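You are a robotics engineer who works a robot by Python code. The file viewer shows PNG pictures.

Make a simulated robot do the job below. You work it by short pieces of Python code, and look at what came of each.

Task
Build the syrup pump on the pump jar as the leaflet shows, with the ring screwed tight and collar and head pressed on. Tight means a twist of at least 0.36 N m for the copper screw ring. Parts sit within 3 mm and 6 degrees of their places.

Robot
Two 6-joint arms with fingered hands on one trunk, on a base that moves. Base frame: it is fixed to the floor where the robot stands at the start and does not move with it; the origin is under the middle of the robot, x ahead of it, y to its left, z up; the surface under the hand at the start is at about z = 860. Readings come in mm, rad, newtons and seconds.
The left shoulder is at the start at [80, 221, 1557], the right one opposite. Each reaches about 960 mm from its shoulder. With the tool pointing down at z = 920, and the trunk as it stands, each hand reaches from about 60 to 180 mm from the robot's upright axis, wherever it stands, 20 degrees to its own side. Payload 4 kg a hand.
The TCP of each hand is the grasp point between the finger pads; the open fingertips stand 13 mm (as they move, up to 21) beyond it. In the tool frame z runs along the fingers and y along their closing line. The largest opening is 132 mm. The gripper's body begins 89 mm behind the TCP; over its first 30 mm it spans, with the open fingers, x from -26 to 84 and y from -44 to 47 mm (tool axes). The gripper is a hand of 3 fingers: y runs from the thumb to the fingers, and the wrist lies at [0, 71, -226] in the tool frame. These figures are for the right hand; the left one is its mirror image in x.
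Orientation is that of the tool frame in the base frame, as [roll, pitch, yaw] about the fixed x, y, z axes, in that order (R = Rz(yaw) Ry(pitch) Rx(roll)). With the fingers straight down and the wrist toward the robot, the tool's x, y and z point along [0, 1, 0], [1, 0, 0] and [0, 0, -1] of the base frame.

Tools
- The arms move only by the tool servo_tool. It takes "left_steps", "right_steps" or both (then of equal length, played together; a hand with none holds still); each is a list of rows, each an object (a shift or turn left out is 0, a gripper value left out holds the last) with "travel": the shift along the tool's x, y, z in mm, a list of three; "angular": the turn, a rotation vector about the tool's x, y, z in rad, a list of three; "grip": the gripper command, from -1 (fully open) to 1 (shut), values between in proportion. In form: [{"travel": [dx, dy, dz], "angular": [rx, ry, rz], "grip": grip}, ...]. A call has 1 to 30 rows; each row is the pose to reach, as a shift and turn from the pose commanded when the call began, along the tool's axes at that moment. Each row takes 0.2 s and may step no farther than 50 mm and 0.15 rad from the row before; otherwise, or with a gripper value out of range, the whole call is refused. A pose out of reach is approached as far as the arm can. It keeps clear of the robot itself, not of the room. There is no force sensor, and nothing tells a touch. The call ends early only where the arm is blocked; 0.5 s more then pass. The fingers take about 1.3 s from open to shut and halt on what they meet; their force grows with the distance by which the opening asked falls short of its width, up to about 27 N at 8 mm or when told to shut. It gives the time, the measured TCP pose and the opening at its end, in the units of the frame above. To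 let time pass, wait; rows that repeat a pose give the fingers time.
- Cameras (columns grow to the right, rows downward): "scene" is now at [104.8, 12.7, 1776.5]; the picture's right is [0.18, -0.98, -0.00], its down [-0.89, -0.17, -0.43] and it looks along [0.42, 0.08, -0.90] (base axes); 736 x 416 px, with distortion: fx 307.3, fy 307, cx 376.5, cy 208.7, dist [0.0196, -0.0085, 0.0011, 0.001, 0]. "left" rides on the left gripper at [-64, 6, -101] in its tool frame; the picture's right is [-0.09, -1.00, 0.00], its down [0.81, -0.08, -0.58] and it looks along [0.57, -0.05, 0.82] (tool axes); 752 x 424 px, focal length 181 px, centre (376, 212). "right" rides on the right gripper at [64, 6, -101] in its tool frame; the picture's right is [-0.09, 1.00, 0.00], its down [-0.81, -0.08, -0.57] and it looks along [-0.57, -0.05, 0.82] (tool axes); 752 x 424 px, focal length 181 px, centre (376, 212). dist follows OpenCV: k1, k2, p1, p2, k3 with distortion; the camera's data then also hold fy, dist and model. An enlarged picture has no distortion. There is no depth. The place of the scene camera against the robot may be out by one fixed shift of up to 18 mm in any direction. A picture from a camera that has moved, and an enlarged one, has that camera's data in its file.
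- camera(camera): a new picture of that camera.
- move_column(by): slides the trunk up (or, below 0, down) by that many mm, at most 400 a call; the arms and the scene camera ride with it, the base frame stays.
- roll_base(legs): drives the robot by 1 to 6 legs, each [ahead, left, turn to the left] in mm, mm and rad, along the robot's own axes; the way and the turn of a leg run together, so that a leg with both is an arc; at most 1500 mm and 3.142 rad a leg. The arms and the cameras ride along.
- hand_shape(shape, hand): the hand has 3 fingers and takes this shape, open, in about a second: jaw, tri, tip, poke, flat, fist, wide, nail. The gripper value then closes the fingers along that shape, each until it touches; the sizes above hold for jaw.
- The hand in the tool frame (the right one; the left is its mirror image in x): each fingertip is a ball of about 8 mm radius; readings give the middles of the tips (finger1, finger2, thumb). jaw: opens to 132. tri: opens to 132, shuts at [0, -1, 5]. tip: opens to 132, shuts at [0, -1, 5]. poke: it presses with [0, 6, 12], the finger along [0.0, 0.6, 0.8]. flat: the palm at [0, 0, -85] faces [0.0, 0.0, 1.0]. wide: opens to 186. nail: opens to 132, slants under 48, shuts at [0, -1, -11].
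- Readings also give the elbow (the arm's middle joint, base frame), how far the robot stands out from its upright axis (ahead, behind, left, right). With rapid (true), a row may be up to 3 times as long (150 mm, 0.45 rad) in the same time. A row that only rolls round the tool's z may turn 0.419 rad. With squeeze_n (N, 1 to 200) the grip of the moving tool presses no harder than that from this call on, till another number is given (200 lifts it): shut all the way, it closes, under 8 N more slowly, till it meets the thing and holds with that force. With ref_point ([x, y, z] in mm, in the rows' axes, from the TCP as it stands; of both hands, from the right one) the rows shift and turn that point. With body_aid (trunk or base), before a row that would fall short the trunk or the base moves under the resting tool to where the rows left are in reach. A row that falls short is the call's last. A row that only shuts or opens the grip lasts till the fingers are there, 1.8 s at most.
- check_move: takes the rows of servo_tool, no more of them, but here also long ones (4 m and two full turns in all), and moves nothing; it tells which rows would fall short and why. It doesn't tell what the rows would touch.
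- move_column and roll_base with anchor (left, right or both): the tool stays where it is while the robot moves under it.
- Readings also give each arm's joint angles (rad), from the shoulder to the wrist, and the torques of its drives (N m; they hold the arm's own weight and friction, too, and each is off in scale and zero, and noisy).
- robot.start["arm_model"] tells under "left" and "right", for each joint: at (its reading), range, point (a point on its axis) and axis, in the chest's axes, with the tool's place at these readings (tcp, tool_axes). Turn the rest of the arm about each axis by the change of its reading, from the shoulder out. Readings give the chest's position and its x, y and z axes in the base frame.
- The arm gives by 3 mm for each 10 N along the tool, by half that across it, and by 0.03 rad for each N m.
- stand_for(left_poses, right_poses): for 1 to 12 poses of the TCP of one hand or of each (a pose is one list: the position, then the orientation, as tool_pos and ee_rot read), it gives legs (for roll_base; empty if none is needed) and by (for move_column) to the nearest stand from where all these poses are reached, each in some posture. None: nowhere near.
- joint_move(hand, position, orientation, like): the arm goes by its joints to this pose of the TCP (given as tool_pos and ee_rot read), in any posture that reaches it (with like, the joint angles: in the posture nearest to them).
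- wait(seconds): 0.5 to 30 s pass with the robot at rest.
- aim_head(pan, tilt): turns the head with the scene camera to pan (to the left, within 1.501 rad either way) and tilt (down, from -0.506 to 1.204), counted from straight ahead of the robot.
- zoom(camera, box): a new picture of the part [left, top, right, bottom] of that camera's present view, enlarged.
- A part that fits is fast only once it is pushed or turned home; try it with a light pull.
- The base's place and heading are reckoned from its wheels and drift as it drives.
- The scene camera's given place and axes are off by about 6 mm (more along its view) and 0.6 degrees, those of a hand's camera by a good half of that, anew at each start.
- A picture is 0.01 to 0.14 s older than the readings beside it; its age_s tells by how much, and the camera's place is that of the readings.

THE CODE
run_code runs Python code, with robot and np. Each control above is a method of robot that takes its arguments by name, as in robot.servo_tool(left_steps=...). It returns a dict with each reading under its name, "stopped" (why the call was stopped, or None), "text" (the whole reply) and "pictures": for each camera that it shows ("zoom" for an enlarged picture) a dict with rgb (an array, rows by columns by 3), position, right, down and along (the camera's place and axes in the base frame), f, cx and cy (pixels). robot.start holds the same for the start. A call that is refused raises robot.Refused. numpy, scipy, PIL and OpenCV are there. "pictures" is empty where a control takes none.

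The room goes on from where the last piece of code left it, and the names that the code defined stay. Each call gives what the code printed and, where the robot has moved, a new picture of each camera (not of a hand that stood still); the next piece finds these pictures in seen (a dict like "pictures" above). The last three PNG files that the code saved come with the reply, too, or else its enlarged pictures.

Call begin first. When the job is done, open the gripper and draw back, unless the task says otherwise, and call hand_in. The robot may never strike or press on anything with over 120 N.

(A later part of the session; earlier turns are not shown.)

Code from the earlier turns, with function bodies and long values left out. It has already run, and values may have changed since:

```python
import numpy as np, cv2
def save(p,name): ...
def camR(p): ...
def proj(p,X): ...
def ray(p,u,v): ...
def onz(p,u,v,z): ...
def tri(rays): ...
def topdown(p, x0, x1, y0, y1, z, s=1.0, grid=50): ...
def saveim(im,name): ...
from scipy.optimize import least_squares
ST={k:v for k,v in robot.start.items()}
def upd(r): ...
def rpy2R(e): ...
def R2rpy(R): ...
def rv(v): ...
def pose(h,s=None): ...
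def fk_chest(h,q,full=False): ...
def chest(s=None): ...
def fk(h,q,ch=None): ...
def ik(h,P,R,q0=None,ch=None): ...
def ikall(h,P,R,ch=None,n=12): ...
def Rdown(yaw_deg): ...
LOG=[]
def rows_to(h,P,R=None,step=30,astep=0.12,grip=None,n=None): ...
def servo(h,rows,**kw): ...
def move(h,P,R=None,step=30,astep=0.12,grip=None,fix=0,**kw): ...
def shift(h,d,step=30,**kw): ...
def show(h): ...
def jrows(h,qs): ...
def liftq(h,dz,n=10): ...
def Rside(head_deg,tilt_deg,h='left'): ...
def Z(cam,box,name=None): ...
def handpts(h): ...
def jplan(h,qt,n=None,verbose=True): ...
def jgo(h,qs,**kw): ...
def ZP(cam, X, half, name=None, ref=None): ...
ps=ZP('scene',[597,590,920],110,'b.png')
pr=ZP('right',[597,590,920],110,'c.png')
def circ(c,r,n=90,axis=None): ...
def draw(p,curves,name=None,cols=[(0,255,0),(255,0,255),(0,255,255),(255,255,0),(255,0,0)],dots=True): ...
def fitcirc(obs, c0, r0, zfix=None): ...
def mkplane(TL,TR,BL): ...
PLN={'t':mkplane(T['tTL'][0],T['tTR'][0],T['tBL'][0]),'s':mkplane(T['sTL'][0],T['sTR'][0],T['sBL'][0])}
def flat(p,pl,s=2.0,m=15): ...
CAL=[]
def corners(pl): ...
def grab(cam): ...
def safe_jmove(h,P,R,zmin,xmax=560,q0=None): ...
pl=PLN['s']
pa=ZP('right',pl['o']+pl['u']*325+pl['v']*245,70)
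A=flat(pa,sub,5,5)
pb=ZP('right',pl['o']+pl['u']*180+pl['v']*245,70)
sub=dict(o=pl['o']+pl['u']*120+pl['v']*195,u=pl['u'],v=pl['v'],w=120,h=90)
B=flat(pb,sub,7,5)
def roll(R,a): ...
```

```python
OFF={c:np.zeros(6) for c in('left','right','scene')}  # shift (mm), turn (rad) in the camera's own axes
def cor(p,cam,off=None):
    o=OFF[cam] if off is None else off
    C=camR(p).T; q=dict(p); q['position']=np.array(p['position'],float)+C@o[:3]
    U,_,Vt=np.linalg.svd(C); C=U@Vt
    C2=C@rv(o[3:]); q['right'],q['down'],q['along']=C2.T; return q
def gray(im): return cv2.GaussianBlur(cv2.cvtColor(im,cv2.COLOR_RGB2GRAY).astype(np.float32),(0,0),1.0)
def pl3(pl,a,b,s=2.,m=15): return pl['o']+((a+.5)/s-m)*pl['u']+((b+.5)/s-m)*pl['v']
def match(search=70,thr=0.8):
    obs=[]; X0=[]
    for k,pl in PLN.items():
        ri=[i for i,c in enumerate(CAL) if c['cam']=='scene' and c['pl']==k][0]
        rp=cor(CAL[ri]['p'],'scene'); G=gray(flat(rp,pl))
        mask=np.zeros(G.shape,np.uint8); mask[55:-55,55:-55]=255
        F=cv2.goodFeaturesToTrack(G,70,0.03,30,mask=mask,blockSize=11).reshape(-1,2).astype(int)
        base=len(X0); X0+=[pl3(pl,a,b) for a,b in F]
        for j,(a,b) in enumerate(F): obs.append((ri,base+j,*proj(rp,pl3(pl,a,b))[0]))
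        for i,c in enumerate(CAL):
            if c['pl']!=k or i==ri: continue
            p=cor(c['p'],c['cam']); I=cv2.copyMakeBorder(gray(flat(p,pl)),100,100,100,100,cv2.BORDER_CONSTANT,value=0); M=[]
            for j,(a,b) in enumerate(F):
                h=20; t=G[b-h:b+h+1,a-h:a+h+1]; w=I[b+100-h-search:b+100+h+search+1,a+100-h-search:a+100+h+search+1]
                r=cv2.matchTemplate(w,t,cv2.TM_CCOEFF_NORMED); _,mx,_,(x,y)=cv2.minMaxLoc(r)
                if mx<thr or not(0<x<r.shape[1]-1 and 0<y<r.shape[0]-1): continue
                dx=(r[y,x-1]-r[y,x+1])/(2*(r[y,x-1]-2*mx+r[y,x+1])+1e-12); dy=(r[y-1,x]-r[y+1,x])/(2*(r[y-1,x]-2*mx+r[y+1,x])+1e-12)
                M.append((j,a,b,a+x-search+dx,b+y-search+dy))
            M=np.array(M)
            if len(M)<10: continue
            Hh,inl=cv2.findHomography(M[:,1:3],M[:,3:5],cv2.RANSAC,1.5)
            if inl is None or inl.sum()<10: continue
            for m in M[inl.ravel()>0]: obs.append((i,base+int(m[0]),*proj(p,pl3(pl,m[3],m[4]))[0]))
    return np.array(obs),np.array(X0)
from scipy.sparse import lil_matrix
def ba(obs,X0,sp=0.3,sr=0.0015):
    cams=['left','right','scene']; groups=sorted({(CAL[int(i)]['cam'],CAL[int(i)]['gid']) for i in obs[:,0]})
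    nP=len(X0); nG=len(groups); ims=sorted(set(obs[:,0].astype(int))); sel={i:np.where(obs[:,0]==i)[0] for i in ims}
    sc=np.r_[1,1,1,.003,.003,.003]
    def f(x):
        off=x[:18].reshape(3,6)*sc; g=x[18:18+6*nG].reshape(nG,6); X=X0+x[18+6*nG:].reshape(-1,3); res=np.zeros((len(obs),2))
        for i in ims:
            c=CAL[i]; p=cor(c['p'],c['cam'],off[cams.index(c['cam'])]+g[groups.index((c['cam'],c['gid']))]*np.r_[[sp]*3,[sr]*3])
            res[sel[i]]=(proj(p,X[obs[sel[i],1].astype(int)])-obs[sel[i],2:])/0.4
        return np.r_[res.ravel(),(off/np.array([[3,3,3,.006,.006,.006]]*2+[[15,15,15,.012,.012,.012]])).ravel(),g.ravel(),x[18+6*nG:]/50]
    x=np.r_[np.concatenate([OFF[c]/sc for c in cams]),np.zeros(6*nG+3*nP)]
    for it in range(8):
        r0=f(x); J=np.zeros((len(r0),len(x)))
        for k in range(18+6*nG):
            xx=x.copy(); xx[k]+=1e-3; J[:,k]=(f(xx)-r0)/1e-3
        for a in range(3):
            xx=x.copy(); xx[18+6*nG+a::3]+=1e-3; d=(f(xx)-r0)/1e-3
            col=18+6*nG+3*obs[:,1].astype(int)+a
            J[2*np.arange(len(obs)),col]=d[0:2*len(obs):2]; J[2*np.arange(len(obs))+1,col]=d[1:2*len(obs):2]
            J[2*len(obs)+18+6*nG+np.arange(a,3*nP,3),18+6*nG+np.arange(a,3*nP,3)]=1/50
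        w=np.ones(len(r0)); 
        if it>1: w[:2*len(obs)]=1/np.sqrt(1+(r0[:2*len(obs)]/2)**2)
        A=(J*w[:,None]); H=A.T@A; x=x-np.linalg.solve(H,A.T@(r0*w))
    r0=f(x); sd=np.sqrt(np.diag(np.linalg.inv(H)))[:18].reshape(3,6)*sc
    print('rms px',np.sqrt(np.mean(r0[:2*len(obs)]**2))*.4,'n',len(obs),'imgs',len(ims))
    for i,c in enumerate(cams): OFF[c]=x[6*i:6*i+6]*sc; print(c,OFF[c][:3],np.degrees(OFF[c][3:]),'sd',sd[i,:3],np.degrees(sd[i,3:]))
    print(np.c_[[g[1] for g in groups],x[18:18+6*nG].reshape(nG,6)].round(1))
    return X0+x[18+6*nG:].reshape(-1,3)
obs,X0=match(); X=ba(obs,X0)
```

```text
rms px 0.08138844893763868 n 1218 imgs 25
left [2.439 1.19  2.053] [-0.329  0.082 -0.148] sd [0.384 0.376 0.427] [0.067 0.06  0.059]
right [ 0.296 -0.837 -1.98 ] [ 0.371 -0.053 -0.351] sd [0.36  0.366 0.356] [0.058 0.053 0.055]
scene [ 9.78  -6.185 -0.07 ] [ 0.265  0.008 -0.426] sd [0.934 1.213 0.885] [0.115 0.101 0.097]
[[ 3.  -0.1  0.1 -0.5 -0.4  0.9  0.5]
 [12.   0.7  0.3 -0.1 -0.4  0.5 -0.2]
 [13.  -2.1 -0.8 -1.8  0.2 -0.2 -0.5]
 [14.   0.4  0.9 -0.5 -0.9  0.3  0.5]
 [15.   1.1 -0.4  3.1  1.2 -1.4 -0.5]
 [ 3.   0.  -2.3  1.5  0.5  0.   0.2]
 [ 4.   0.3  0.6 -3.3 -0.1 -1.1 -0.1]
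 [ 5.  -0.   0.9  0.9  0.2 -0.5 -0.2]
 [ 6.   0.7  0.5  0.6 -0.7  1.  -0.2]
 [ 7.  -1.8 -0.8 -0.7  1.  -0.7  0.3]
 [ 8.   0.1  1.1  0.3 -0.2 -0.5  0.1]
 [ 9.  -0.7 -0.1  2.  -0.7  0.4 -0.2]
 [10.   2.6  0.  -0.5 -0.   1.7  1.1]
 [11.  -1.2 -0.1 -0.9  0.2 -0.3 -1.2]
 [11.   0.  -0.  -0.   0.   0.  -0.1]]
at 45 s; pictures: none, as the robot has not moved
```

```python
n_t=None
for k,pl in PLN.items():
    nrm=np.cross(pl['u'],pl['v']); d=(X0-pl['o'])@nrm; a=(X0-pl['o'])@pl['u']
    s=(np.abs(d)<0.01)&(a>-20)&(a<450); Y=X[s]; c=Y.mean(0); n=np.linalg.svd(Y-c)[2][2]; n*=np.sign(n@nrm)
    print(k,s.sum(),np.std((Y-c)@n),n)
    o=pl['o']+(Y-X0[s]).mean(0); o=o-n*((o-c)@n); u=np.cross(n,[0,0,1.]); u/=np.linalg.norm(u); u*=np.sign(u@pl['u']); v=np.cross(n,u); v*=np.sign(v@pl['v'])
    pl.update(o=o,u=u,v=v)
obs,X0=match(search=25,thr=0.85); X=ba(obs,X0,sp=0.6,sr=0.001)
_Z=Z
def Z(cam,box,name=None): 
    return cor(_Z(cam,box,name),cam)
def CAM(cam): return cor(robot.camera(camera=cam)['pictures'][cam],cam)
def ZP(cam,X,half,name=None,ref=None):
    ref=ref or CAM(cam)
    X=np.array(X,float); u,v=proj(ref,X)[0]; dep=(X-ref['position'])@ref['along']
    H,W=ref['rgb'].shape[:2]; hw=min(max(half*ref['f']/dep,W/14),W/2); hh=hw*H/W
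    u=np.clip(u,hw,W-hw); v=np.clip(v,hh,H-hh)
    return Z(cam,[u-hw,v-hh,u+hw,v+hh],name)
ps_,pr_=cor(ps,'scene'),cor(pr,'right')
print(tri([ray(ps_,392,269),ray(pr_,455,211)]), tri([ray(ps_,421,308),ray(pr_,404,121)]), tri([ray(ps_,277,319),ray(pr_,541,92)]))
a=ZP('left',[595,580,930],130,'a.png'); b=ZP('scene',[595,580,930],110,'b.png')
```

```text
t 70 0.10361212178496061 [ 0.865 -0.034 -0.501]
s 70 0.9436344937761415 [ 0.863 -0.014 -0.505]
rms px 0.05489569418682089 n 1240 imgs 25
left [2.543 0.797 1.929] [-0.303  0.084 -0.099] sd [0.569 0.581 0.634] [0.052 0.056 0.057]
right [ 0.138 -0.831 -2.306] [ 0.355 -0.106 -0.3  ] sd [0.585 0.581 0.54 ] [0.049 0.053 0.05 ]
scene [ 9.696 -5.509 -0.773] [ 0.32   0.025 -0.358] sd [1.193 1.342 1.397] [0.092 0.082 0.076]
[[ 3.   0.4  0.1 -1.  -0.4  0.7  0.4]
 [12.   0.6  0.2 -0.1 -0.3  0.5 -0.3]
 [13.  -1.5 -0.6 -0.7 -0.1  0.4 -0.4]
 [14.   0.1  0.9 -0.1 -0.4 -0.1  0.3]
 [15.   0.6 -0.4  2.1  1.1 -1.4 -0.1]
 [ 3.  -0.3 -1.6  0.4 -0.  -0.1  0.2]
 [ 4.   0.1  0.5 -2.   0.3 -1.2  0.1]
 [ 5.  -0.1  0.8  0.7  0.5 -0.3 -0.2]
 [ 6.   0.7  0.5  0.2 -0.9  1.  -0.6]
 [ 7.  -1.2 -0.6 -0.1  1.4 -1.1  0.7]
 [ 8.  -0.2  0.5  0.1 -0.2 -0.3  0.5]
 [ 9.  -0.1  0.2  1.4 -1.1  0.4 -0.2]
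 [10.   2.  -0.1  0.  -0.4  1.5  1.1]
 [11.  -0.9 -0.2 -0.9  0.5 -0.1 -1.7]
 [11.   0.  -0.  -0.   0.   0.  -0. ]]
(array([569.153, 550.259, 936.42 ]), [0.43, 0.43]) (array([569.32 , 550.244, 902.346]), [0.31, 0.31]) (array([570.172, 642.812, 862.73 ]), [0.13, 0.13])
at 45 s; pictures: a.png, b.png
```

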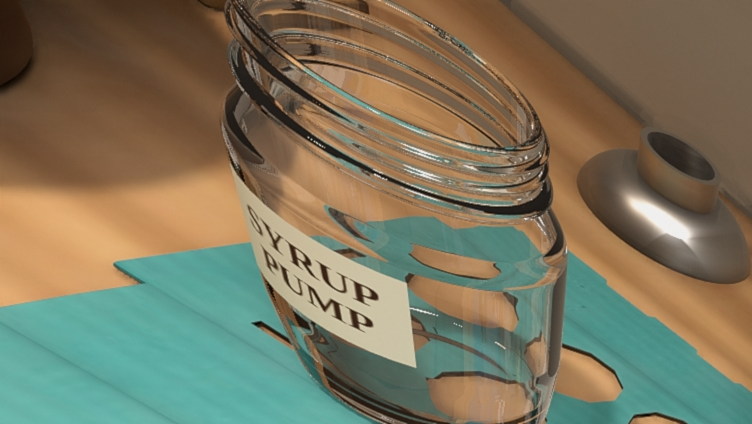

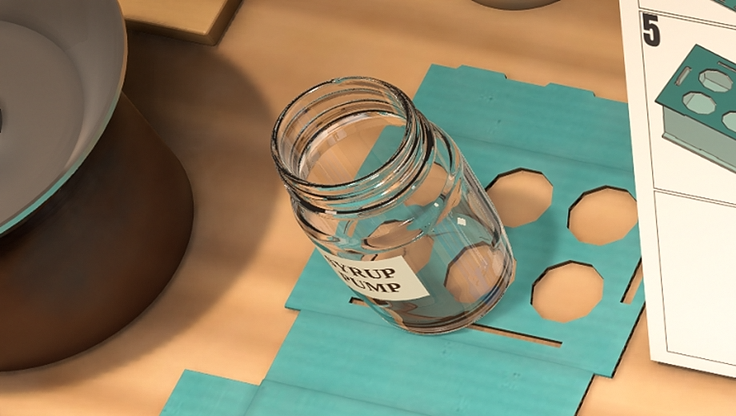

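```python
x,res=fitcirc([(b,[(271,145),(287,105),(345,77),(392,87),(415,120),(395,165),(330,192),(285,180)]),(a,[(226,5),(300,75),(400,128),(490,152),(542,140),(520,85),(440,18)]),(pr_,[(583,368),(520,352),(400,355),(300,378),(230,405),(530,405)])],[597,590,970],32); print(x,res)
J0=x[:2]
cv=[circ(x[:3],x[3]),circ([*J0,870],38),circ([*J0,945],38)]
draw(a,cv,'a.png'); draw(b,cv,'b.png'); draw(pr_,cv,'c.png')
```

```text
[600.251 571.107 983.266  32.594] [-1.88 -0.63 -0.48 -0.84  0.37  0.08 -0.8  -0.57  1.04  2.1   1.2  -0.89 -1.48 -0.5   2.71 -3.12 -1.4   3.67 -0.48 -0.54  2.44]
at 45 s; pictures: a.png, b.png, c.png
```

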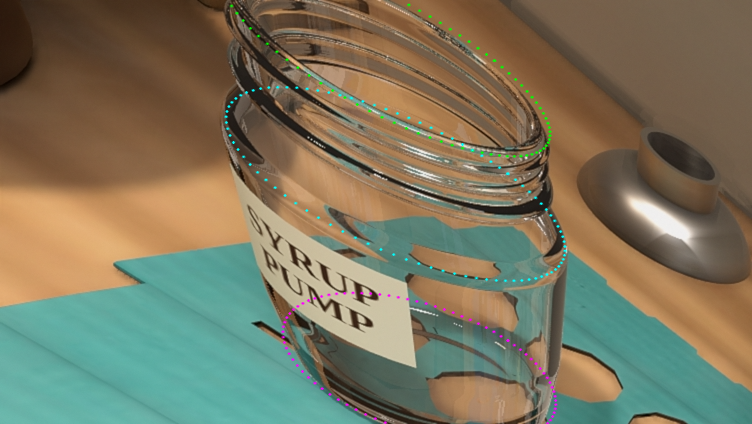

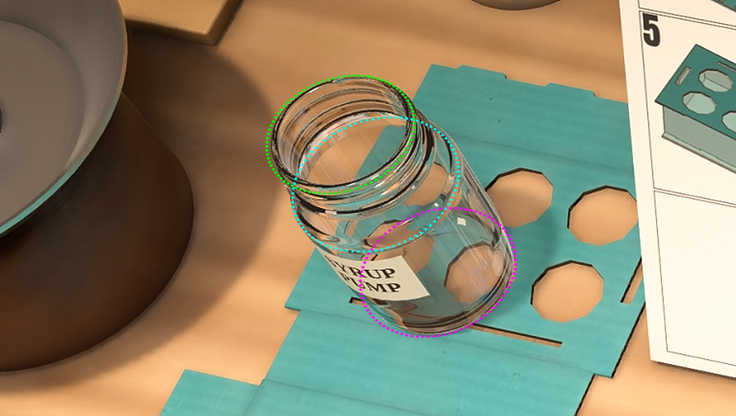

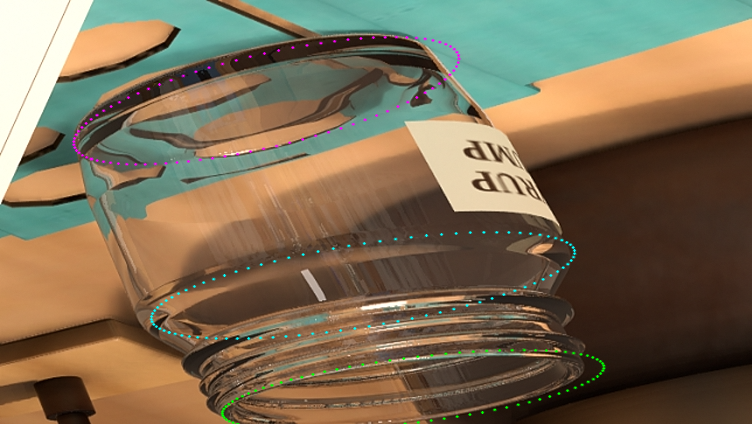

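```python
SC0=[c for c in CAL if c['cam']=='scene']
sc_before=CAM('scene')
jar_start=dict(scene=b,c=np.array([602,571.]))
r=upd(robot.roll_base(legs=[[-100,100,0]])); print(r['text'])
r=upd(robot.move_column(by=-60)); print(r['stopped'],ST['chest position']); show('left'); show('right')
r=upd(robot.aim_head(pan=0.1,tilt=1.05))
```

```text
t: 47.2
left_tool_pos: [344.5, 428.3, 1078.9]
left_ee_rot: [-2.018, 0.917, -1.936]
left_gripper_width: 131.8
left_shape: jaw
left_fingertips: [[-12.0, 74.6, 4.7], [11.3, 75.1, 5.6], [0.3, -75.5, 4.4]]
left_joint angles: [0.892, -0.415, 0.0, 1.806, 1.742, -1.489, 0.445]
left_joint torques: [-0.23, -1.01, -0.26, 8.07, 1.08, 0.03, -0.18]
left_elbow: [-91.9, 230.4, 1196.0]
right_tool_pos: [346.2, -49.6, 1127.3]
right_ee_rot: [-2.808, 0.379, -2.375]
right_gripper_width: 131.6
right_shape: jaw
right_fingertips: [[12.2, 74.1, 4.9], [-11.3, 73.9, 5.1], [-0.3, -75.1, 4.3]]
right_joint angles: [-0.522, -0.302, 0.0, 2.328, -0.92, -1.428, -1.759]
right_joint torques: [1.29, 2.21, 0.47, 6.39, -0.17, 0.21, 0.29]
right_elbow: [-84.1, -159.2, 1189.5]
trunk travel left (down, up): [-809.0, 31.0]
robot x, y, heading: [-97.5, 100.0, 0.001]
stands out: [505.0, 290.0, 448.0, 334.0]
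chest position: [-96.9, 98.9, 1557.3]
chest axes: [[1.0, 0.0003, -0.0014], [-0.0003, 1.0, 0.0006], [0.0014, -0.0006, 1.0]]
head pan, tilt: [0.183, 1.127]
None [-99.0, 100.2, 1544.9]
left pos [ 341.7  428.4 1065.1] rpy [-2.015  0.916 -1.934] w 131.8 q [0.892, -0.415, 0.0, 1.799, 1.744, -1.489, 0.436] tq [-0.35, -0.13, -0.17, 7.69, 1.14, -0.08, -0.22]
right pos [ 346.2  -51.2 1112. ] rpy [-2.808  0.379 -2.375] w 131.6 q [-0.52, -0.305, 0.0, 2.325, -0.92, -1.422, -1.754] tq [0.86, 1.63, 0.73, 6.22, -0.35, 0.28, 0.36]
at 49 s; pictures: scene, right, left
```

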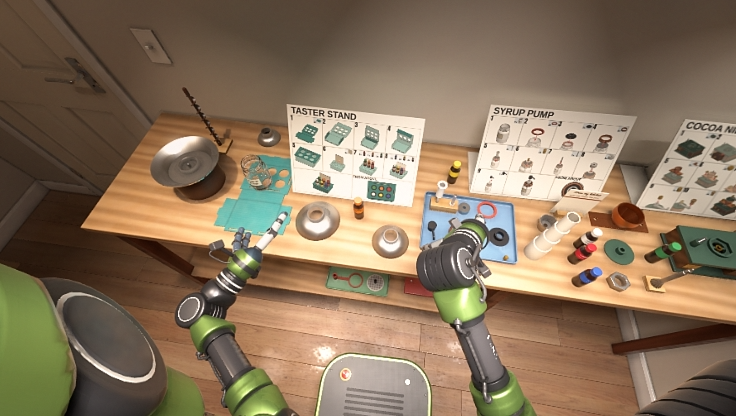

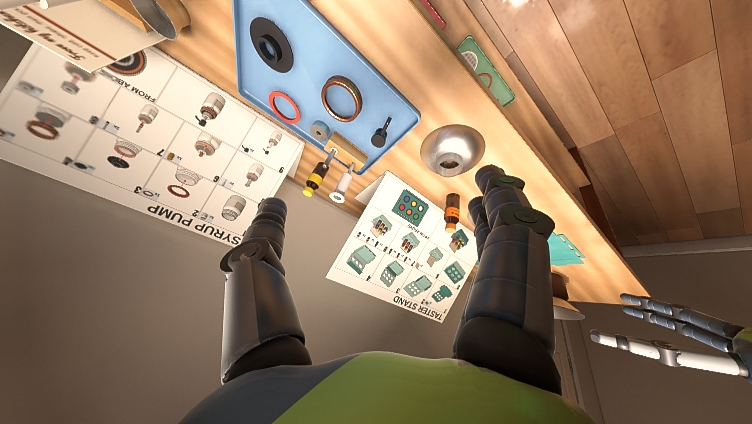

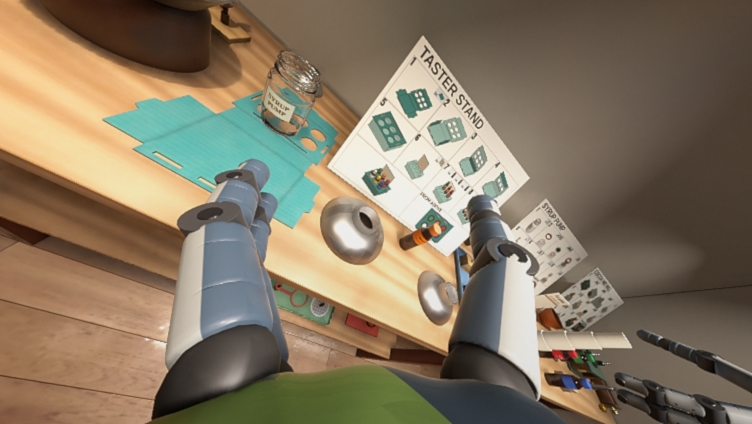

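```python
print(r['text'])
for i in range(3):
    r=upd(robot.wait(seconds=0.5)); print(ST['t'],ST['chest position'],ST['trunk travel left (down, up)'],ST['robot x, y, heading'],ST['left_tool_pos'],ST['left_ee_rot'],ST['right_tool_pos'],ST['right_ee_rot'],ST['right_joint angles'],ST['right_joint torques'])
```

```text
t: 49.1
left_tool_pos: [341.7, 428.4, 1064.9]
left_ee_rot: [-2.015, 0.916, -1.934]
left_gripper_width: 131.8
left_shape: jaw
left_fingertips: [[-12.0, 74.6, 4.7], [11.3, 75.1, 5.6], [0.3, -75.5, 4.4]]
left_joint angles: [0.892, -0.415, 0.0, 1.798, 1.744, -1.489, 0.436]
left_joint torques: [-0.15, -0.64, -0.44, 7.93, 1.1, -0.09, -0.17]
left_elbow: [-93.2, 232.0, 1185.5]
right_tool_pos: [346.0, -51.2, 1111.7]
right_ee_rot: [-2.808, 0.379, -2.375]
right_gripper_width: 131.6
right_shape: jaw
right_fingertips: [[12.2, 74.1, 4.9], [-11.3, 73.9, 5.1], [-0.3, -75.1, 4.3]]
right_joint angles: [-0.52, -0.305, 0.0, 2.323, -0.92, -1.422, -1.752]
right_joint torques: [0.64, 2.11, 0.39, 6.35, -0.29, 0.21, 0.29]
right_elbow: [-85.4, -157.9, 1173.7]
trunk travel left (down, up): [-795.0, 45.0]
robot x, y, heading: [-97.5, 100.0, 0.001]
stands out: [504.0, 290.0, 448.0, 334.0]
chest position: [-99.1, 100.3, 1544.9]
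chest axes: [[1.0, 0.0003, -0.0007], [-0.0003, 1.0, -0.0001], [0.0007, 0.0001, 1.0]]
head pan, tilt: [0.101, 1.051]
49.6 [-99.1, 100.2, 1544.9] [-795.0, 45.0] [-97.5, 100.0, 0.001] [341.7, 428.4, 1064.9] [-2.015, 0.916, -1.934] [346.0, -51.2, 1111.8] [-2.808, 0.379, -2.375] [-0.52, -0.305, 0.0, 2.323, -0.92, -1.422, -1.752] [0.22, 1.66, 0.18, 6.26, -0.39, 0.18, 0.34]
50.2 [-99.1, 100.2, 1544.9] [-795.0, 45.0] [-97.5, 100.0, 0.001] [341.7, 428.4, 1064.9] [-2.015, 0.916, -1.934] [346.0, -51.2, 1111.7] [-2.808, 0.379, -2.375] [-0.52, -0.305, 0.0, 2.323, -0.92, -1.422, -1.752] [0.53, 1.45, 0.72, 6.78, -0.36, 0.18, 0.32]
50.7 [-99.1, 100.2, 1544.9] [-795.0, 45.0] [-97.5, 100.0, 0.001] [341.7, 428.4, 1064.9] [-2.015, 0.916, -1.934] [346.0, -51.2, 1111.7] [-2.808, 0.379, -2.375] [-0.52, -0.305, 0.0, 2.323, -0.92, -1.422, -1.752] [0.42, 1.96, 0.23, 6.91, -0.34, 0.19, 0.36]
at 51 s; pictures: scene
```

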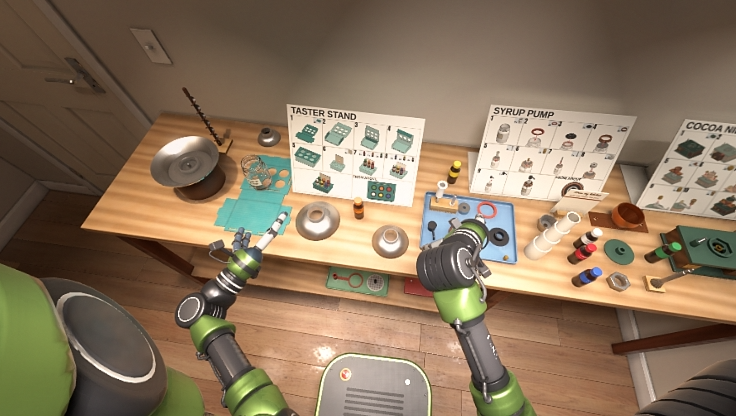

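```python
ok=safe_jmove('left',[430,470,1060],Rside(28,28),985,560); show('left')
r=upd(robot.move_column(by=-60)); print(r['text'])
c0,C0=chest()
for dz in (0,-50):
  for hd in (20,30,40):
    print(dz,hd,ik('left',np.array([602,571,912.]),Rside(hd,28),None,(c0+[0,0,dz],C0)))
```

```text
unsafe [430, 470, 1060] 974.5402375115825 484.54222530882845
left pos [ 341.7  428.4 1064.9] rpy [-2.015  0.916 -1.934] w 131.8 q [0.892, -0.415, 0.0, 1.798, 1.744, -1.491, 0.436] tq [-0.05, -0.71, -0.23, 7.83, 1.12, -0.08, -0.19]
t: 51.5
left_tool_pos: [343.1, 429.2, 1061.4]
left_ee_rot: [-2.019, 0.918, -1.936]
left_gripper_width: 131.8
left_shape: jaw
left_fingertips: [[-12.0, 74.6, 4.7], [11.3, 75.1, 5.6], [0.3, -75.5, 4.4]]
left_joint angles: [0.894, -0.414, 0.0, 1.799, 1.744, -1.491, 0.44]
left_joint torques: [0.23, -1.09, -0.27, 7.72, 1.14, -0.12, -0.24]
left_elbow: [-93.0, 229.9, 1182.6]
left hand out of reach, approached as far as the arm can: row 1 (row 1: the arm would meet the robot's body; short by 57.0 mm and 0.0 rad)
right_tool_pos: [344.3, -49.6, 1108.5]
right_ee_rot: [-2.808, 0.379, -2.375]
right_gripper_width: 131.6
right_shape: jaw
right_fingertips: [[12.2, 74.1, 4.9], [-11.3, 73.9, 5.1], [-0.3, -75.1, 4.3]]
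right_joint angles: [-0.52, -0.305, 0.0, 2.327, -0.92, -1.424, -1.756]
right_joint torques: [0.83, 1.25, 0.77, 5.71, -0.33, 0.23, 0.32]
right_elbow: [-86.2, -160.9, 1171.3]
trunk travel left (down, up): [-792.0, 48.0]
robot x, y, heading: [-97.5, 100.0, 0.001]
stands out: [504.0, 290.0, 449.0, 334.0]
chest position: [-98.8, 101.8, 1541.7]
chest axes: [[1.0, 0.0003, -0.0008], [-0.0003, 1.0, -0.0001], [0.0008, 0.0001, 1.0]]
head pan, tilt: [0.101, 1.051]
0 20 (array([ 0.538,  0.485,  0.   ,  0.538,  1.537, -0.861, -0.086]), np.float64(4.220170010680425e-05))
0 30 (array([ 0.467,  0.404,  0.   ,  0.676,  1.598, -0.648, -0.003]), np.float64(1.3795556579689383e-05))
0 40 (array([ 0.388,  0.376,  0.   ,  0.72 ,  1.721, -0.423, -0.009]), np.float64(0.00011352343643902005))
-50 20 (array([ 0.538,  0.35 ,  0.   ,  0.926,  1.327, -0.897,  0.241]), np.float64(9.976291282066349e-06))
-50 30 (array([ 0.467,  0.298,  0.   ,  1.004,  1.312, -0.674,  0.359]), np.float64(1.7038845263431766e-05))
-50 40 (array([ 0.388,  0.278,  0.   ,  1.033,  1.252, -0.441,  0.506]), np.float64(0.0001962130375381645))
at 51 s; pictures: scene, left
```

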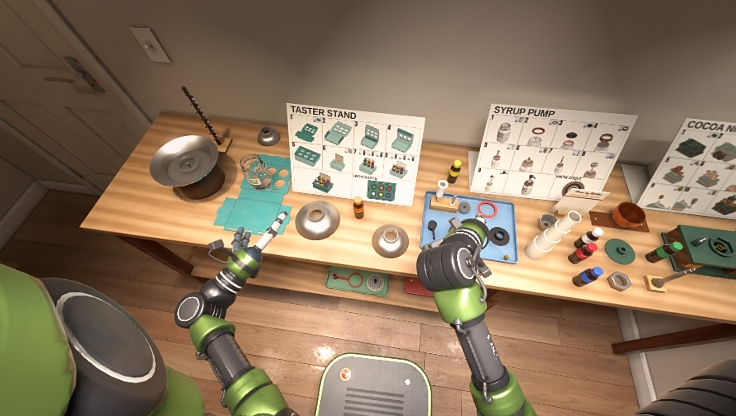

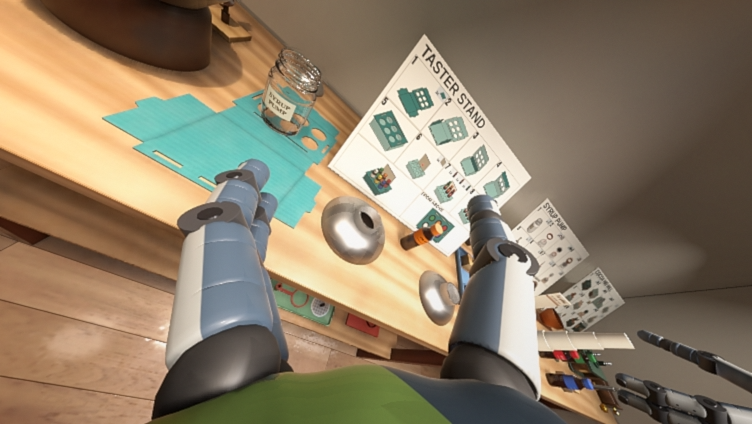

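```python
ok=safe_jmove('left',[450,485,1040],Rside(30,28),950,560); show('left')
if ok:
    r=upd(robot.move_column(by=-45)); print([l for l in r['text'].split('\n') if 'reach' in l or 'chest pos' in l]); show('left'); show('right')
a=ZP('left',[602,571,930],140,'a.png'); b=ZP('scene',[602,571,930],130,'b.png')
J=np.array([602,571.])
cv=[circ([*J,985],31),circ([*J,870],38),circ([*J,945],38)]
draw(a,cv,'a.png'); draw(b,cv,'b.png');
```

```text
left pos [ 452.9  484.9 1037.4] rpy [ 3.141  1.081 -2.623] w 131.8 q [0.443, -0.237, 0.0, 1.85, 0.988, -0.784, 0.794] tq [-0.66, 4.04, -0.05, 8.46, 0.69, 0.69, -0.23]
['chest position: [-98.3, 100.8, 1496.3]']
left pos [453.1 483.8 991.8] rpy [-3.14   1.084 -2.622] w 131.8 q [0.442, -0.237, 0.0, 1.85, 0.988, -0.782, 0.794] tq [-0.25, 4.22, -0.04, 8.5, 0.65, 0.67, -0.22]
right pos [ 346.   -49.6 1064.4] rpy [-2.808  0.379 -2.375] w 131.6 q [-0.522, -0.304, 0.0, 2.325, -0.92, -1.424, -1.754] tq [0.15, 1.69, 0.47, 7.08, -0.42, 0.04, 0.35]
at 55 s; pictures: scene, right, left, a.png, b.png
```

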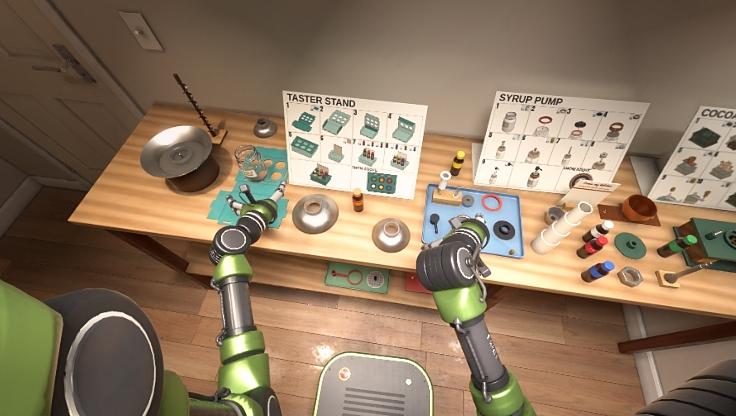

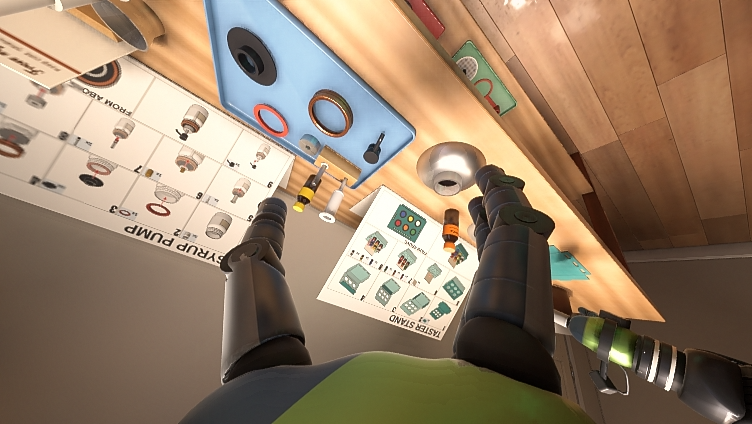

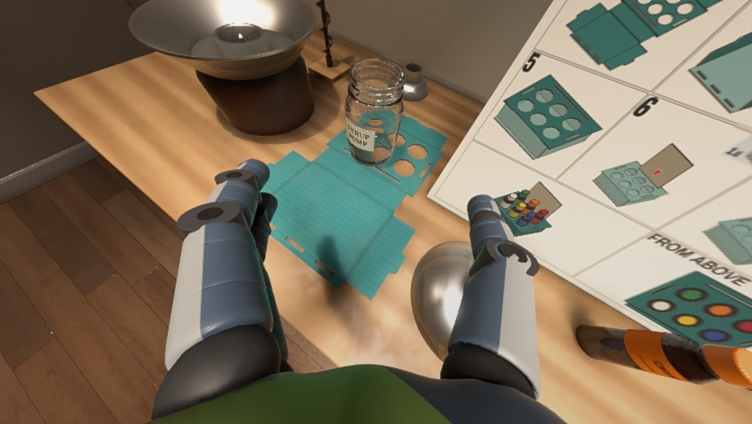

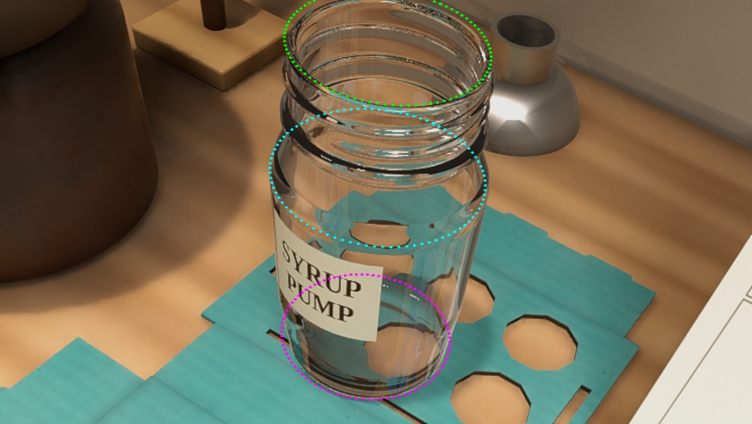

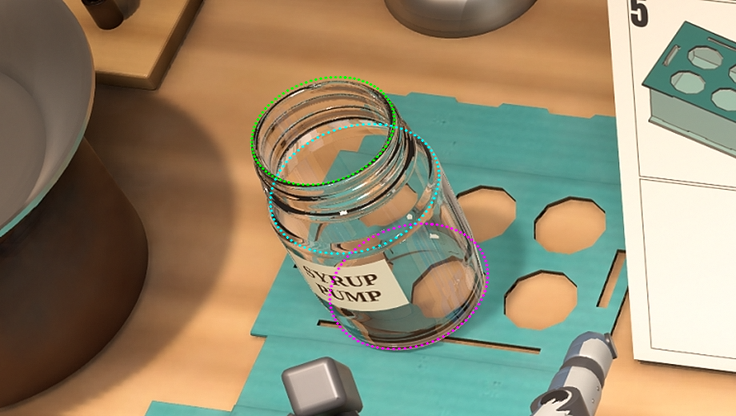

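```python
RG=Rside(30,28); hd=np.array([np.cos(np.radians(30)),np.sin(np.radians(30)),0])
PG=np.array([602,570.5,914])+hd*0
r=move('left',PG-hd*85+[0,0,25],RG,step=20); show('left')
r=move('left',PG,RG,step=10); show('left')
b=ZP('scene',[602,571,930],150,'b.png')
```

```text
left pos [528.5 527.6 939.3] rpy [ 3.139  1.083 -2.615] w 131.8 q [0.459, 0.01, 0.0, 1.45, 1.134, -0.717, 0.593] tq [0.33, 8.92, -0.07, 8.38, 0.65, 0.38, -0.21]
left pos [603.3 571.1 913.6] rpy [ 3.139  1.083 -2.615] w 131.8 q [0.471, 0.291, 0.0, 1.011, 1.318, -0.674, 0.353] tq [-0.33, 14.03, -0.17, 7.93, 0.56, 0.24, -0.17]
at 59 s; pictures: scene, left, b.png
```

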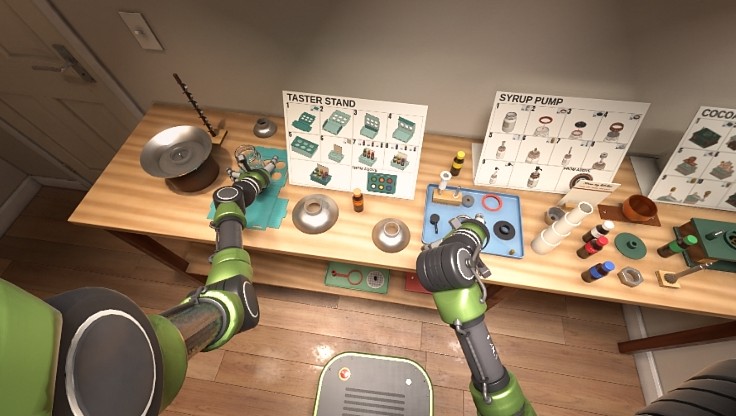

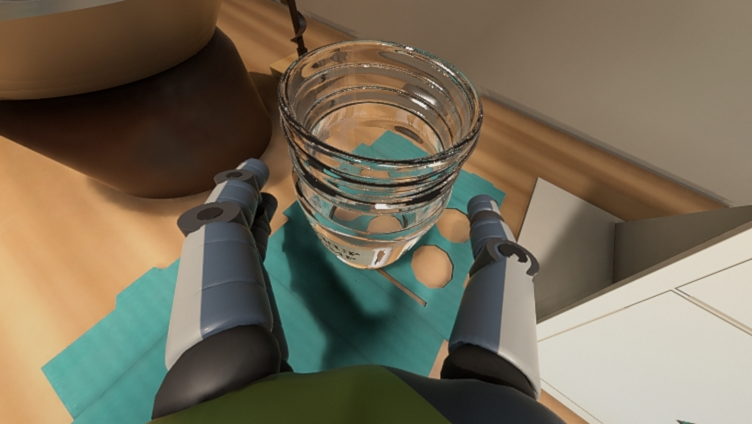

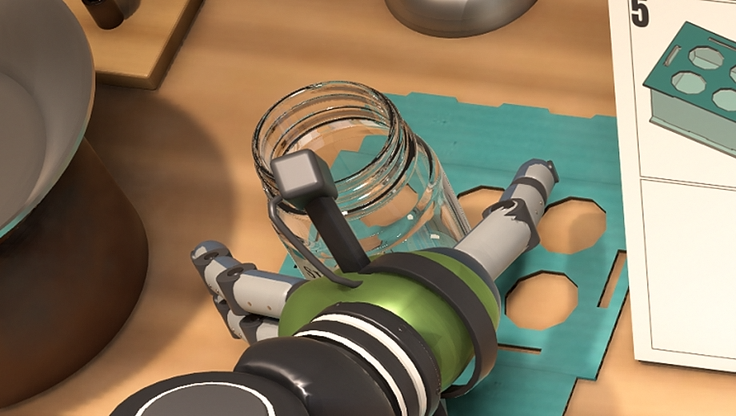

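```python
def g(w): return float(np.clip(1-w/66.,-1,1))
def grip(h,w,n=2,**kw):
    r=servo(h,[{'grip':g(w)}]*n,**kw); print(h,'width',ST[h+'_gripper_width'],'tips',ST[h+'_fingertips']); return r
grip('left',88)
grip('left',0,n=4,squeeze_n=20); show('left')
b=ZP('scene',[602,571,930],150,'b.png'); draw(b,cv,'b.png');
```

```text
left width 87.3 tips [[-12.5, 52.1, 4.1], [12.1, 52.9, 4.2], [0.1, -52.8, 3.8]]
left width 70.2 tips [[-11.4, 44.6, 5.0], [12.4, 44.9, 5.0], [0.1, -43.6, 4.0]]
left pos [603.7 571.1 913.4] rpy [-3.141  1.082 -2.614] w 70.2 q [0.471, 0.293, 0.0, 1.009, 1.318, -0.674, 0.354] tq [0.03, 13.47, -0.32, 8.15, 0.59, 0.25, -0.16]
at 63 s; pictures: scene, left, b.png
```

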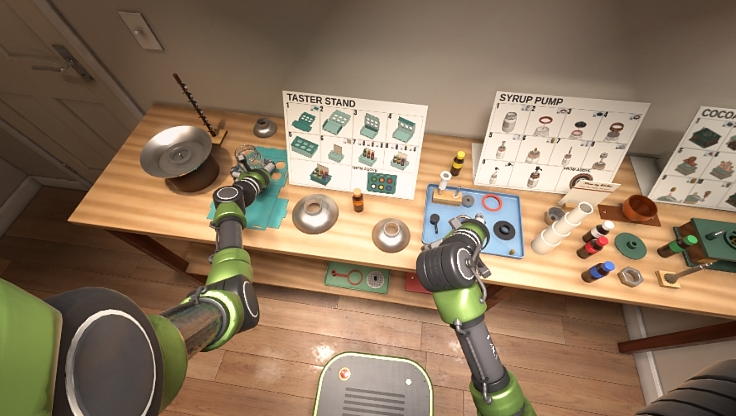

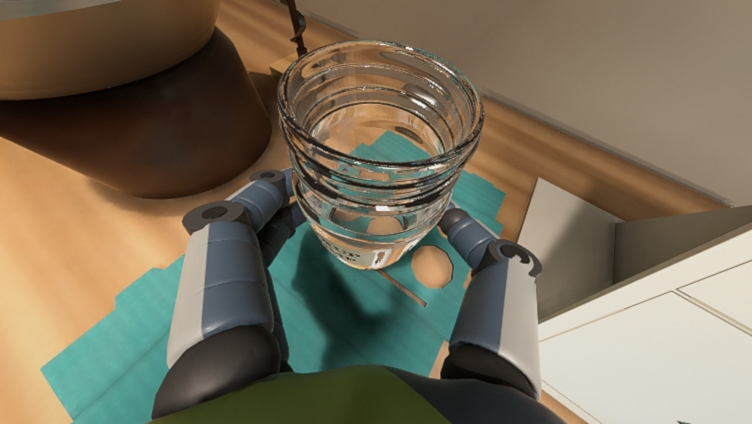

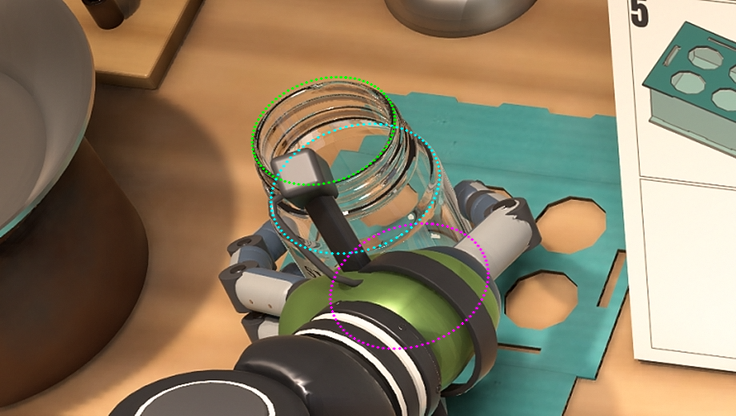

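```python
JAR_GRASP=(PG.copy(),RG.copy())
r=move('left',PG+[0,0,15],RG,step=5); show('left')
r=move('left',PG+[0,0,100],RG,step=12); show('left')
b=ZP('scene',[420,230,860],260)
saveim(topdown(b,290,600,0,480,861,2.0),'b.png')
```

```text
left pos [598.8 569.9 929.8] rpy [ 3.141  1.08  -2.623] w 68.1 q [0.476, 0.264, 0.0, 1.1, 1.244, -0.705, 0.443] tq [-0.66, 14.99, -0.28, 9.9, 0.68, 0.52, -0.34]
left pos [ 603.4  569.7 1012.4] rpy [ 3.124  1.082 -2.628] w 68.0 q [0.466, 0.223, 0.0, 1.407, 0.977, -0.808, 0.801] tq [0.32, 14.07, -0.17, 10.4, 0.75, 0.86, -0.34]
at 67 s; pictures: scene, left, b.png
```

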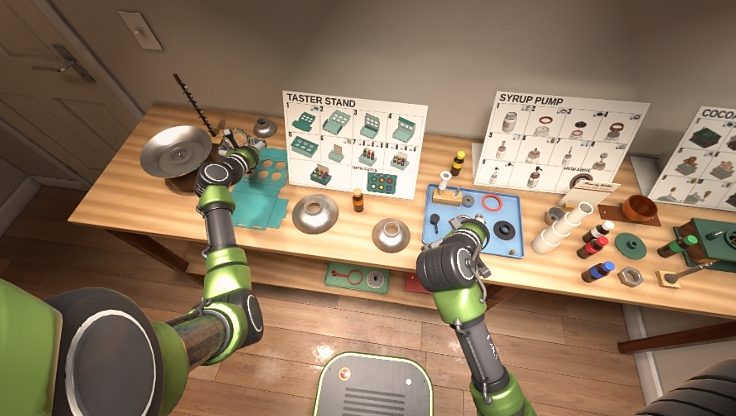

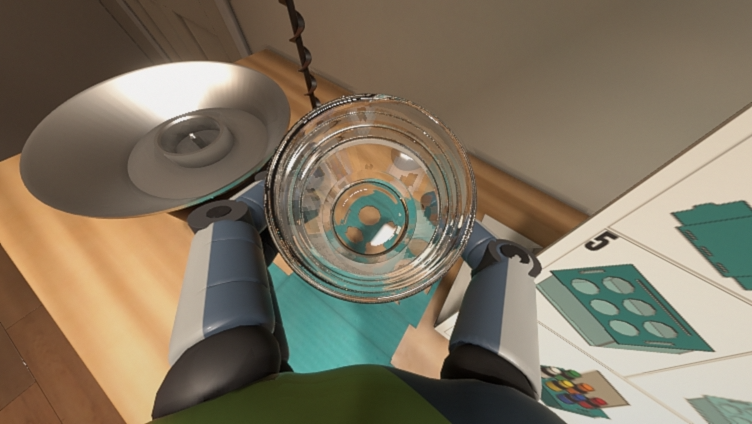

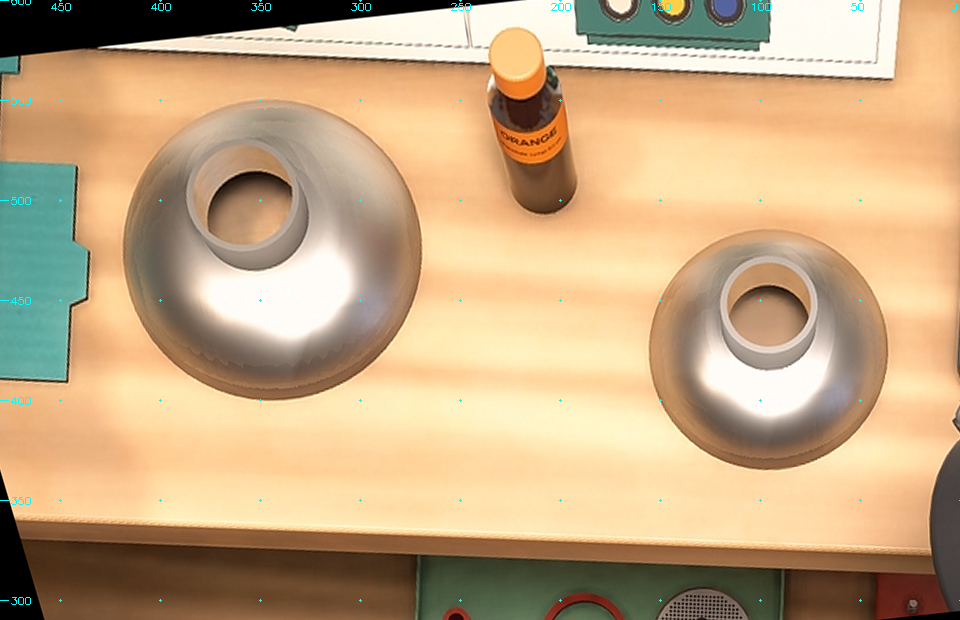

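```python
robot.wait(seconds=1.0); upd(robot.wait(seconds=0.5)); print(ST['left_fingertips'],ST['left_gripper_width'])
b=ZP('scene',[590,565,1020],150,'b.png')
c=ZP('right',[590,565,1020],200,'c.png')
a=Z('left',[176,80,576,320],'a.png')
```

```text
[[-12.0, 40.5, 5.4], [12.4, 44.9, 5.0], [0.0, -41.7, 3.9]] 68.0
at 69 s; pictures: scene, b.png, c.png, a.png
```

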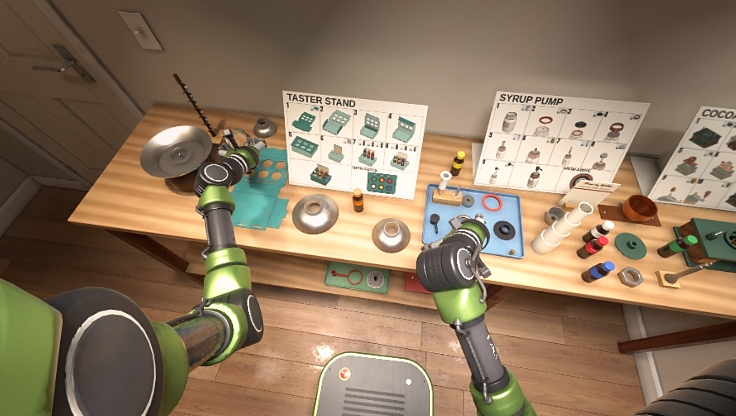

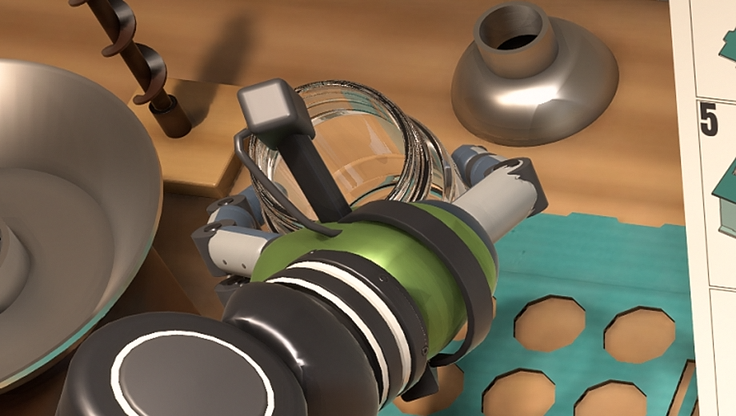

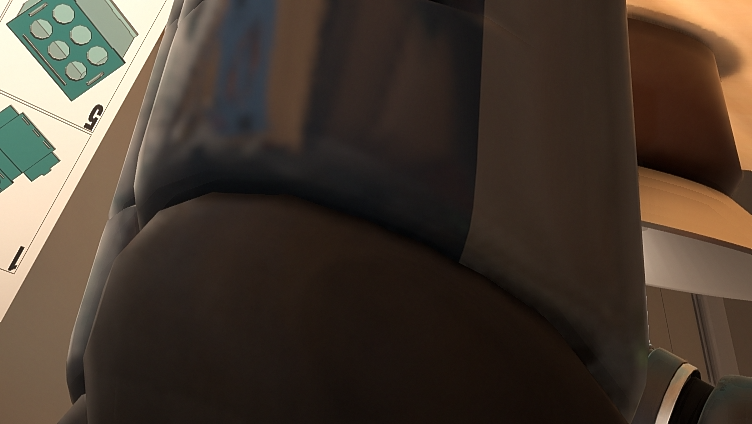

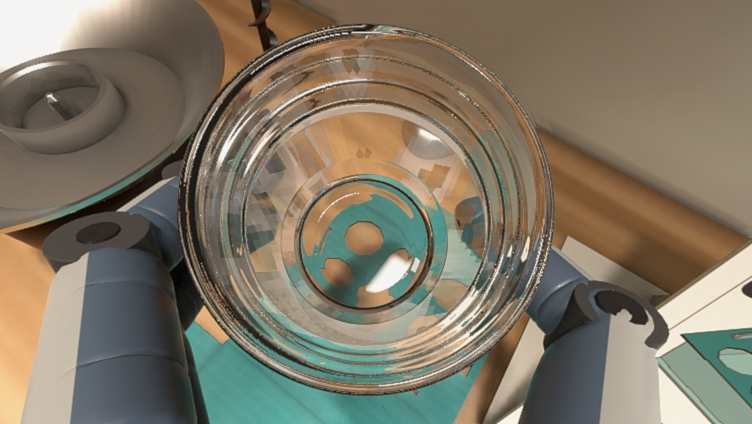

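```python
def fit3(p,pts,r,c0,ax):
    ax=np.array(ax)/np.linalg.norm(ax)
    def f(c):
        out=[]
        for u,v in pts:
            o,d=ray(p,u,v); X=o+d*((c-o)@ax)/(d@ax); out.append(np.linalg.norm(X-c)-r)
        return out
    s=least_squares(f,c0); return s.x,np.round(s.fun,2)
p,R=pose('left'); axj=R@np.array([-.53,.05,-.84])
for it in range(3):
    ct,r1=fit3(a,[(178,208),(553,208),(366,23),(366,393),(235,78),(498,78),(237,340),(497,340)],31.5,p+axj*65,axj)
    o,d=ray(a,365,242); ts=np.linspace(100,250,1501); Xs=o+np.outer(ts,d); cb=Xs[np.argmin(np.abs(np.linalg.norm(Xs-ct,axis=1)-118))]
    axj=(ct-cb)/np.linalg.norm(ct-cb)
print(R.T@(ct-p),r1,R.T@(cb-p),R.T@axj,axj,np.degrees(np.arccos(axj[2])))
w=np.cross(axj,[0,0,1.]); w=w/np.linalg.norm(w)*np.arccos(axj[2]); Rn=rv(w)@R
print(Rn[:,2],ik('left',p,Rn), ik('left',np.array([400,222,915.]),rv([0,0,-0.5])@Rn))
jar_in=dict(top=R.T@(ct-p),ax=R.T@axj)
r=move('left',p+[-15,-8,-20],Rn,step=5,astep=0.04); show('left'); print(ST['left_fingertips'])
a=Z('left',[176,80,576,320],'a.png')
```

```text
[-36.849   3.228 -51.808] [ 0.22  0.01  0.11  0.05 -0.25  0.01 -0.09 -0.06] [40.034  0.882 37.728] [-0.651  0.02  -0.759] [-0.321 -0.169  0.932] 21.29959595758831
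[ 0.558  0.337 -0.759] (array([ 0.465,  0.38 ,  0.   ,  1.369,  0.725, -1.139,  1.249]), np.float64(0.00015041272519755882)) (array([-0.128, -0.282,  0.   ,  1.853,  0.747, -0.945,  1.192]), np.float64(6.743640547329194e-07))
left pos [589.2 562.7 993.2] rpy [ 3.122  0.709 -2.634] w 68.0 q [0.469, 0.325, 0.0, 1.398, 0.742, -1.122, 1.225] tq [0.23, 16.82, -0.21, 9.54, 0.82, 0.85, -0.27]
[[-12.0, 40.5, 5.4], [12.4, 44.9, 5.0], [0.0, -41.7, 3.9]]
at 71 s; pictures: scene, left, a.png
```

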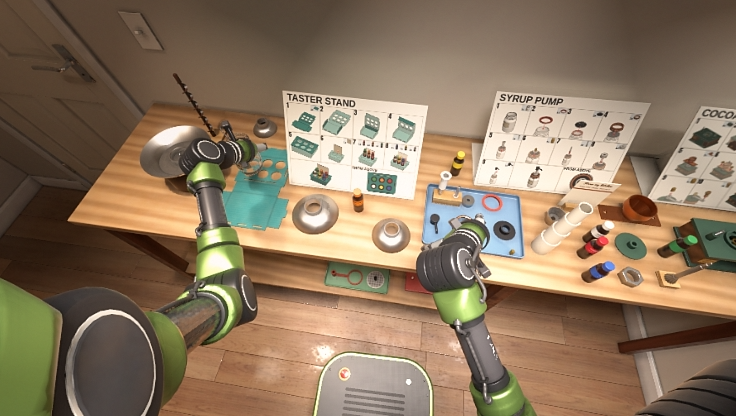

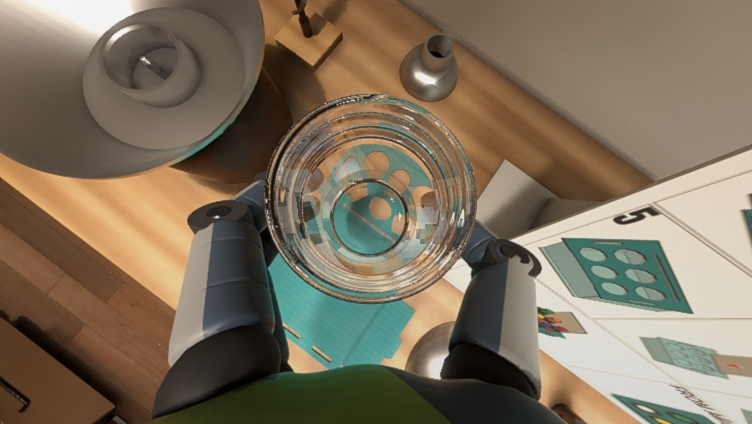

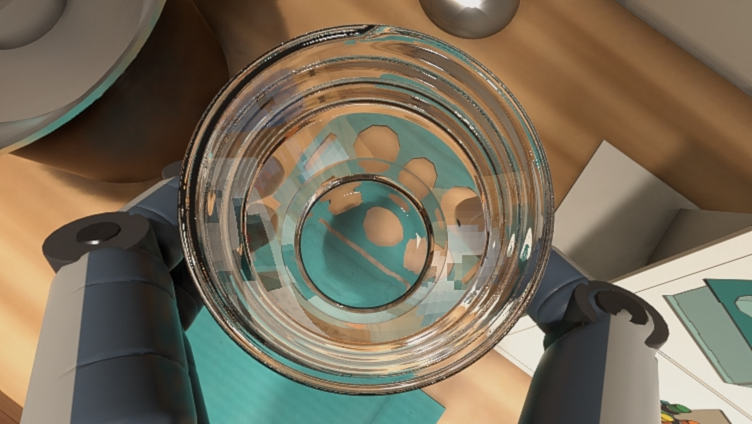

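```python
Rn0=rv([0,0,-0.5])@Rn
off=Rn0@jar_in['top']; print(off)
W=np.array([405,220.])
PW=np.r_[W-off[:2],0]
r=move('left',[470,490,1012],Rn,step=12)
r=move('left',[PW[0],PW[1],1012],Rn0,step=14,astep=0.04); show('left'); print(ST['left_fingertips'])
r=move('left',[PW[0],PW[1],935],Rn0,step=8); show('left'); print(ST['left_fingertips'])
a=Z('left',[176,80,576,320],'a.png')
c=ZP('right',[405,220,910],200,'c.png')
```

```text
[-5.833  1.853 63.363]
left pos [ 409.7  217.6 1012.1] rpy [ 3.111  0.708 -3.139] w 67.9 q [-0.138, -0.246, 0.0, 2.11, 0.63, -1.164, 1.417] tq [-0.37, 4.94, -0.12, 9.94, 0.7, 1.01, -0.32]
[[-12.0, 40.5, 5.4], [12.4, 44.9, 5.0], [0.0, -41.7, 3.9]]
left pos [412.2 218.7 933.7] rpy [ 3.114  0.708 -3.139] w 67.9 q [-0.134, -0.258, 0.0, 1.895, 0.712, -0.99, 1.251] tq [0.35, 4.71, -0.3, 9.62, 0.75, 0.86, -0.33]
[[-12.0, 40.5, 5.4], [12.4, 44.9, 5.0], [0.0, -41.7, 3.9]]
at 82 s; pictures: scene, left, a.png, c.png
```

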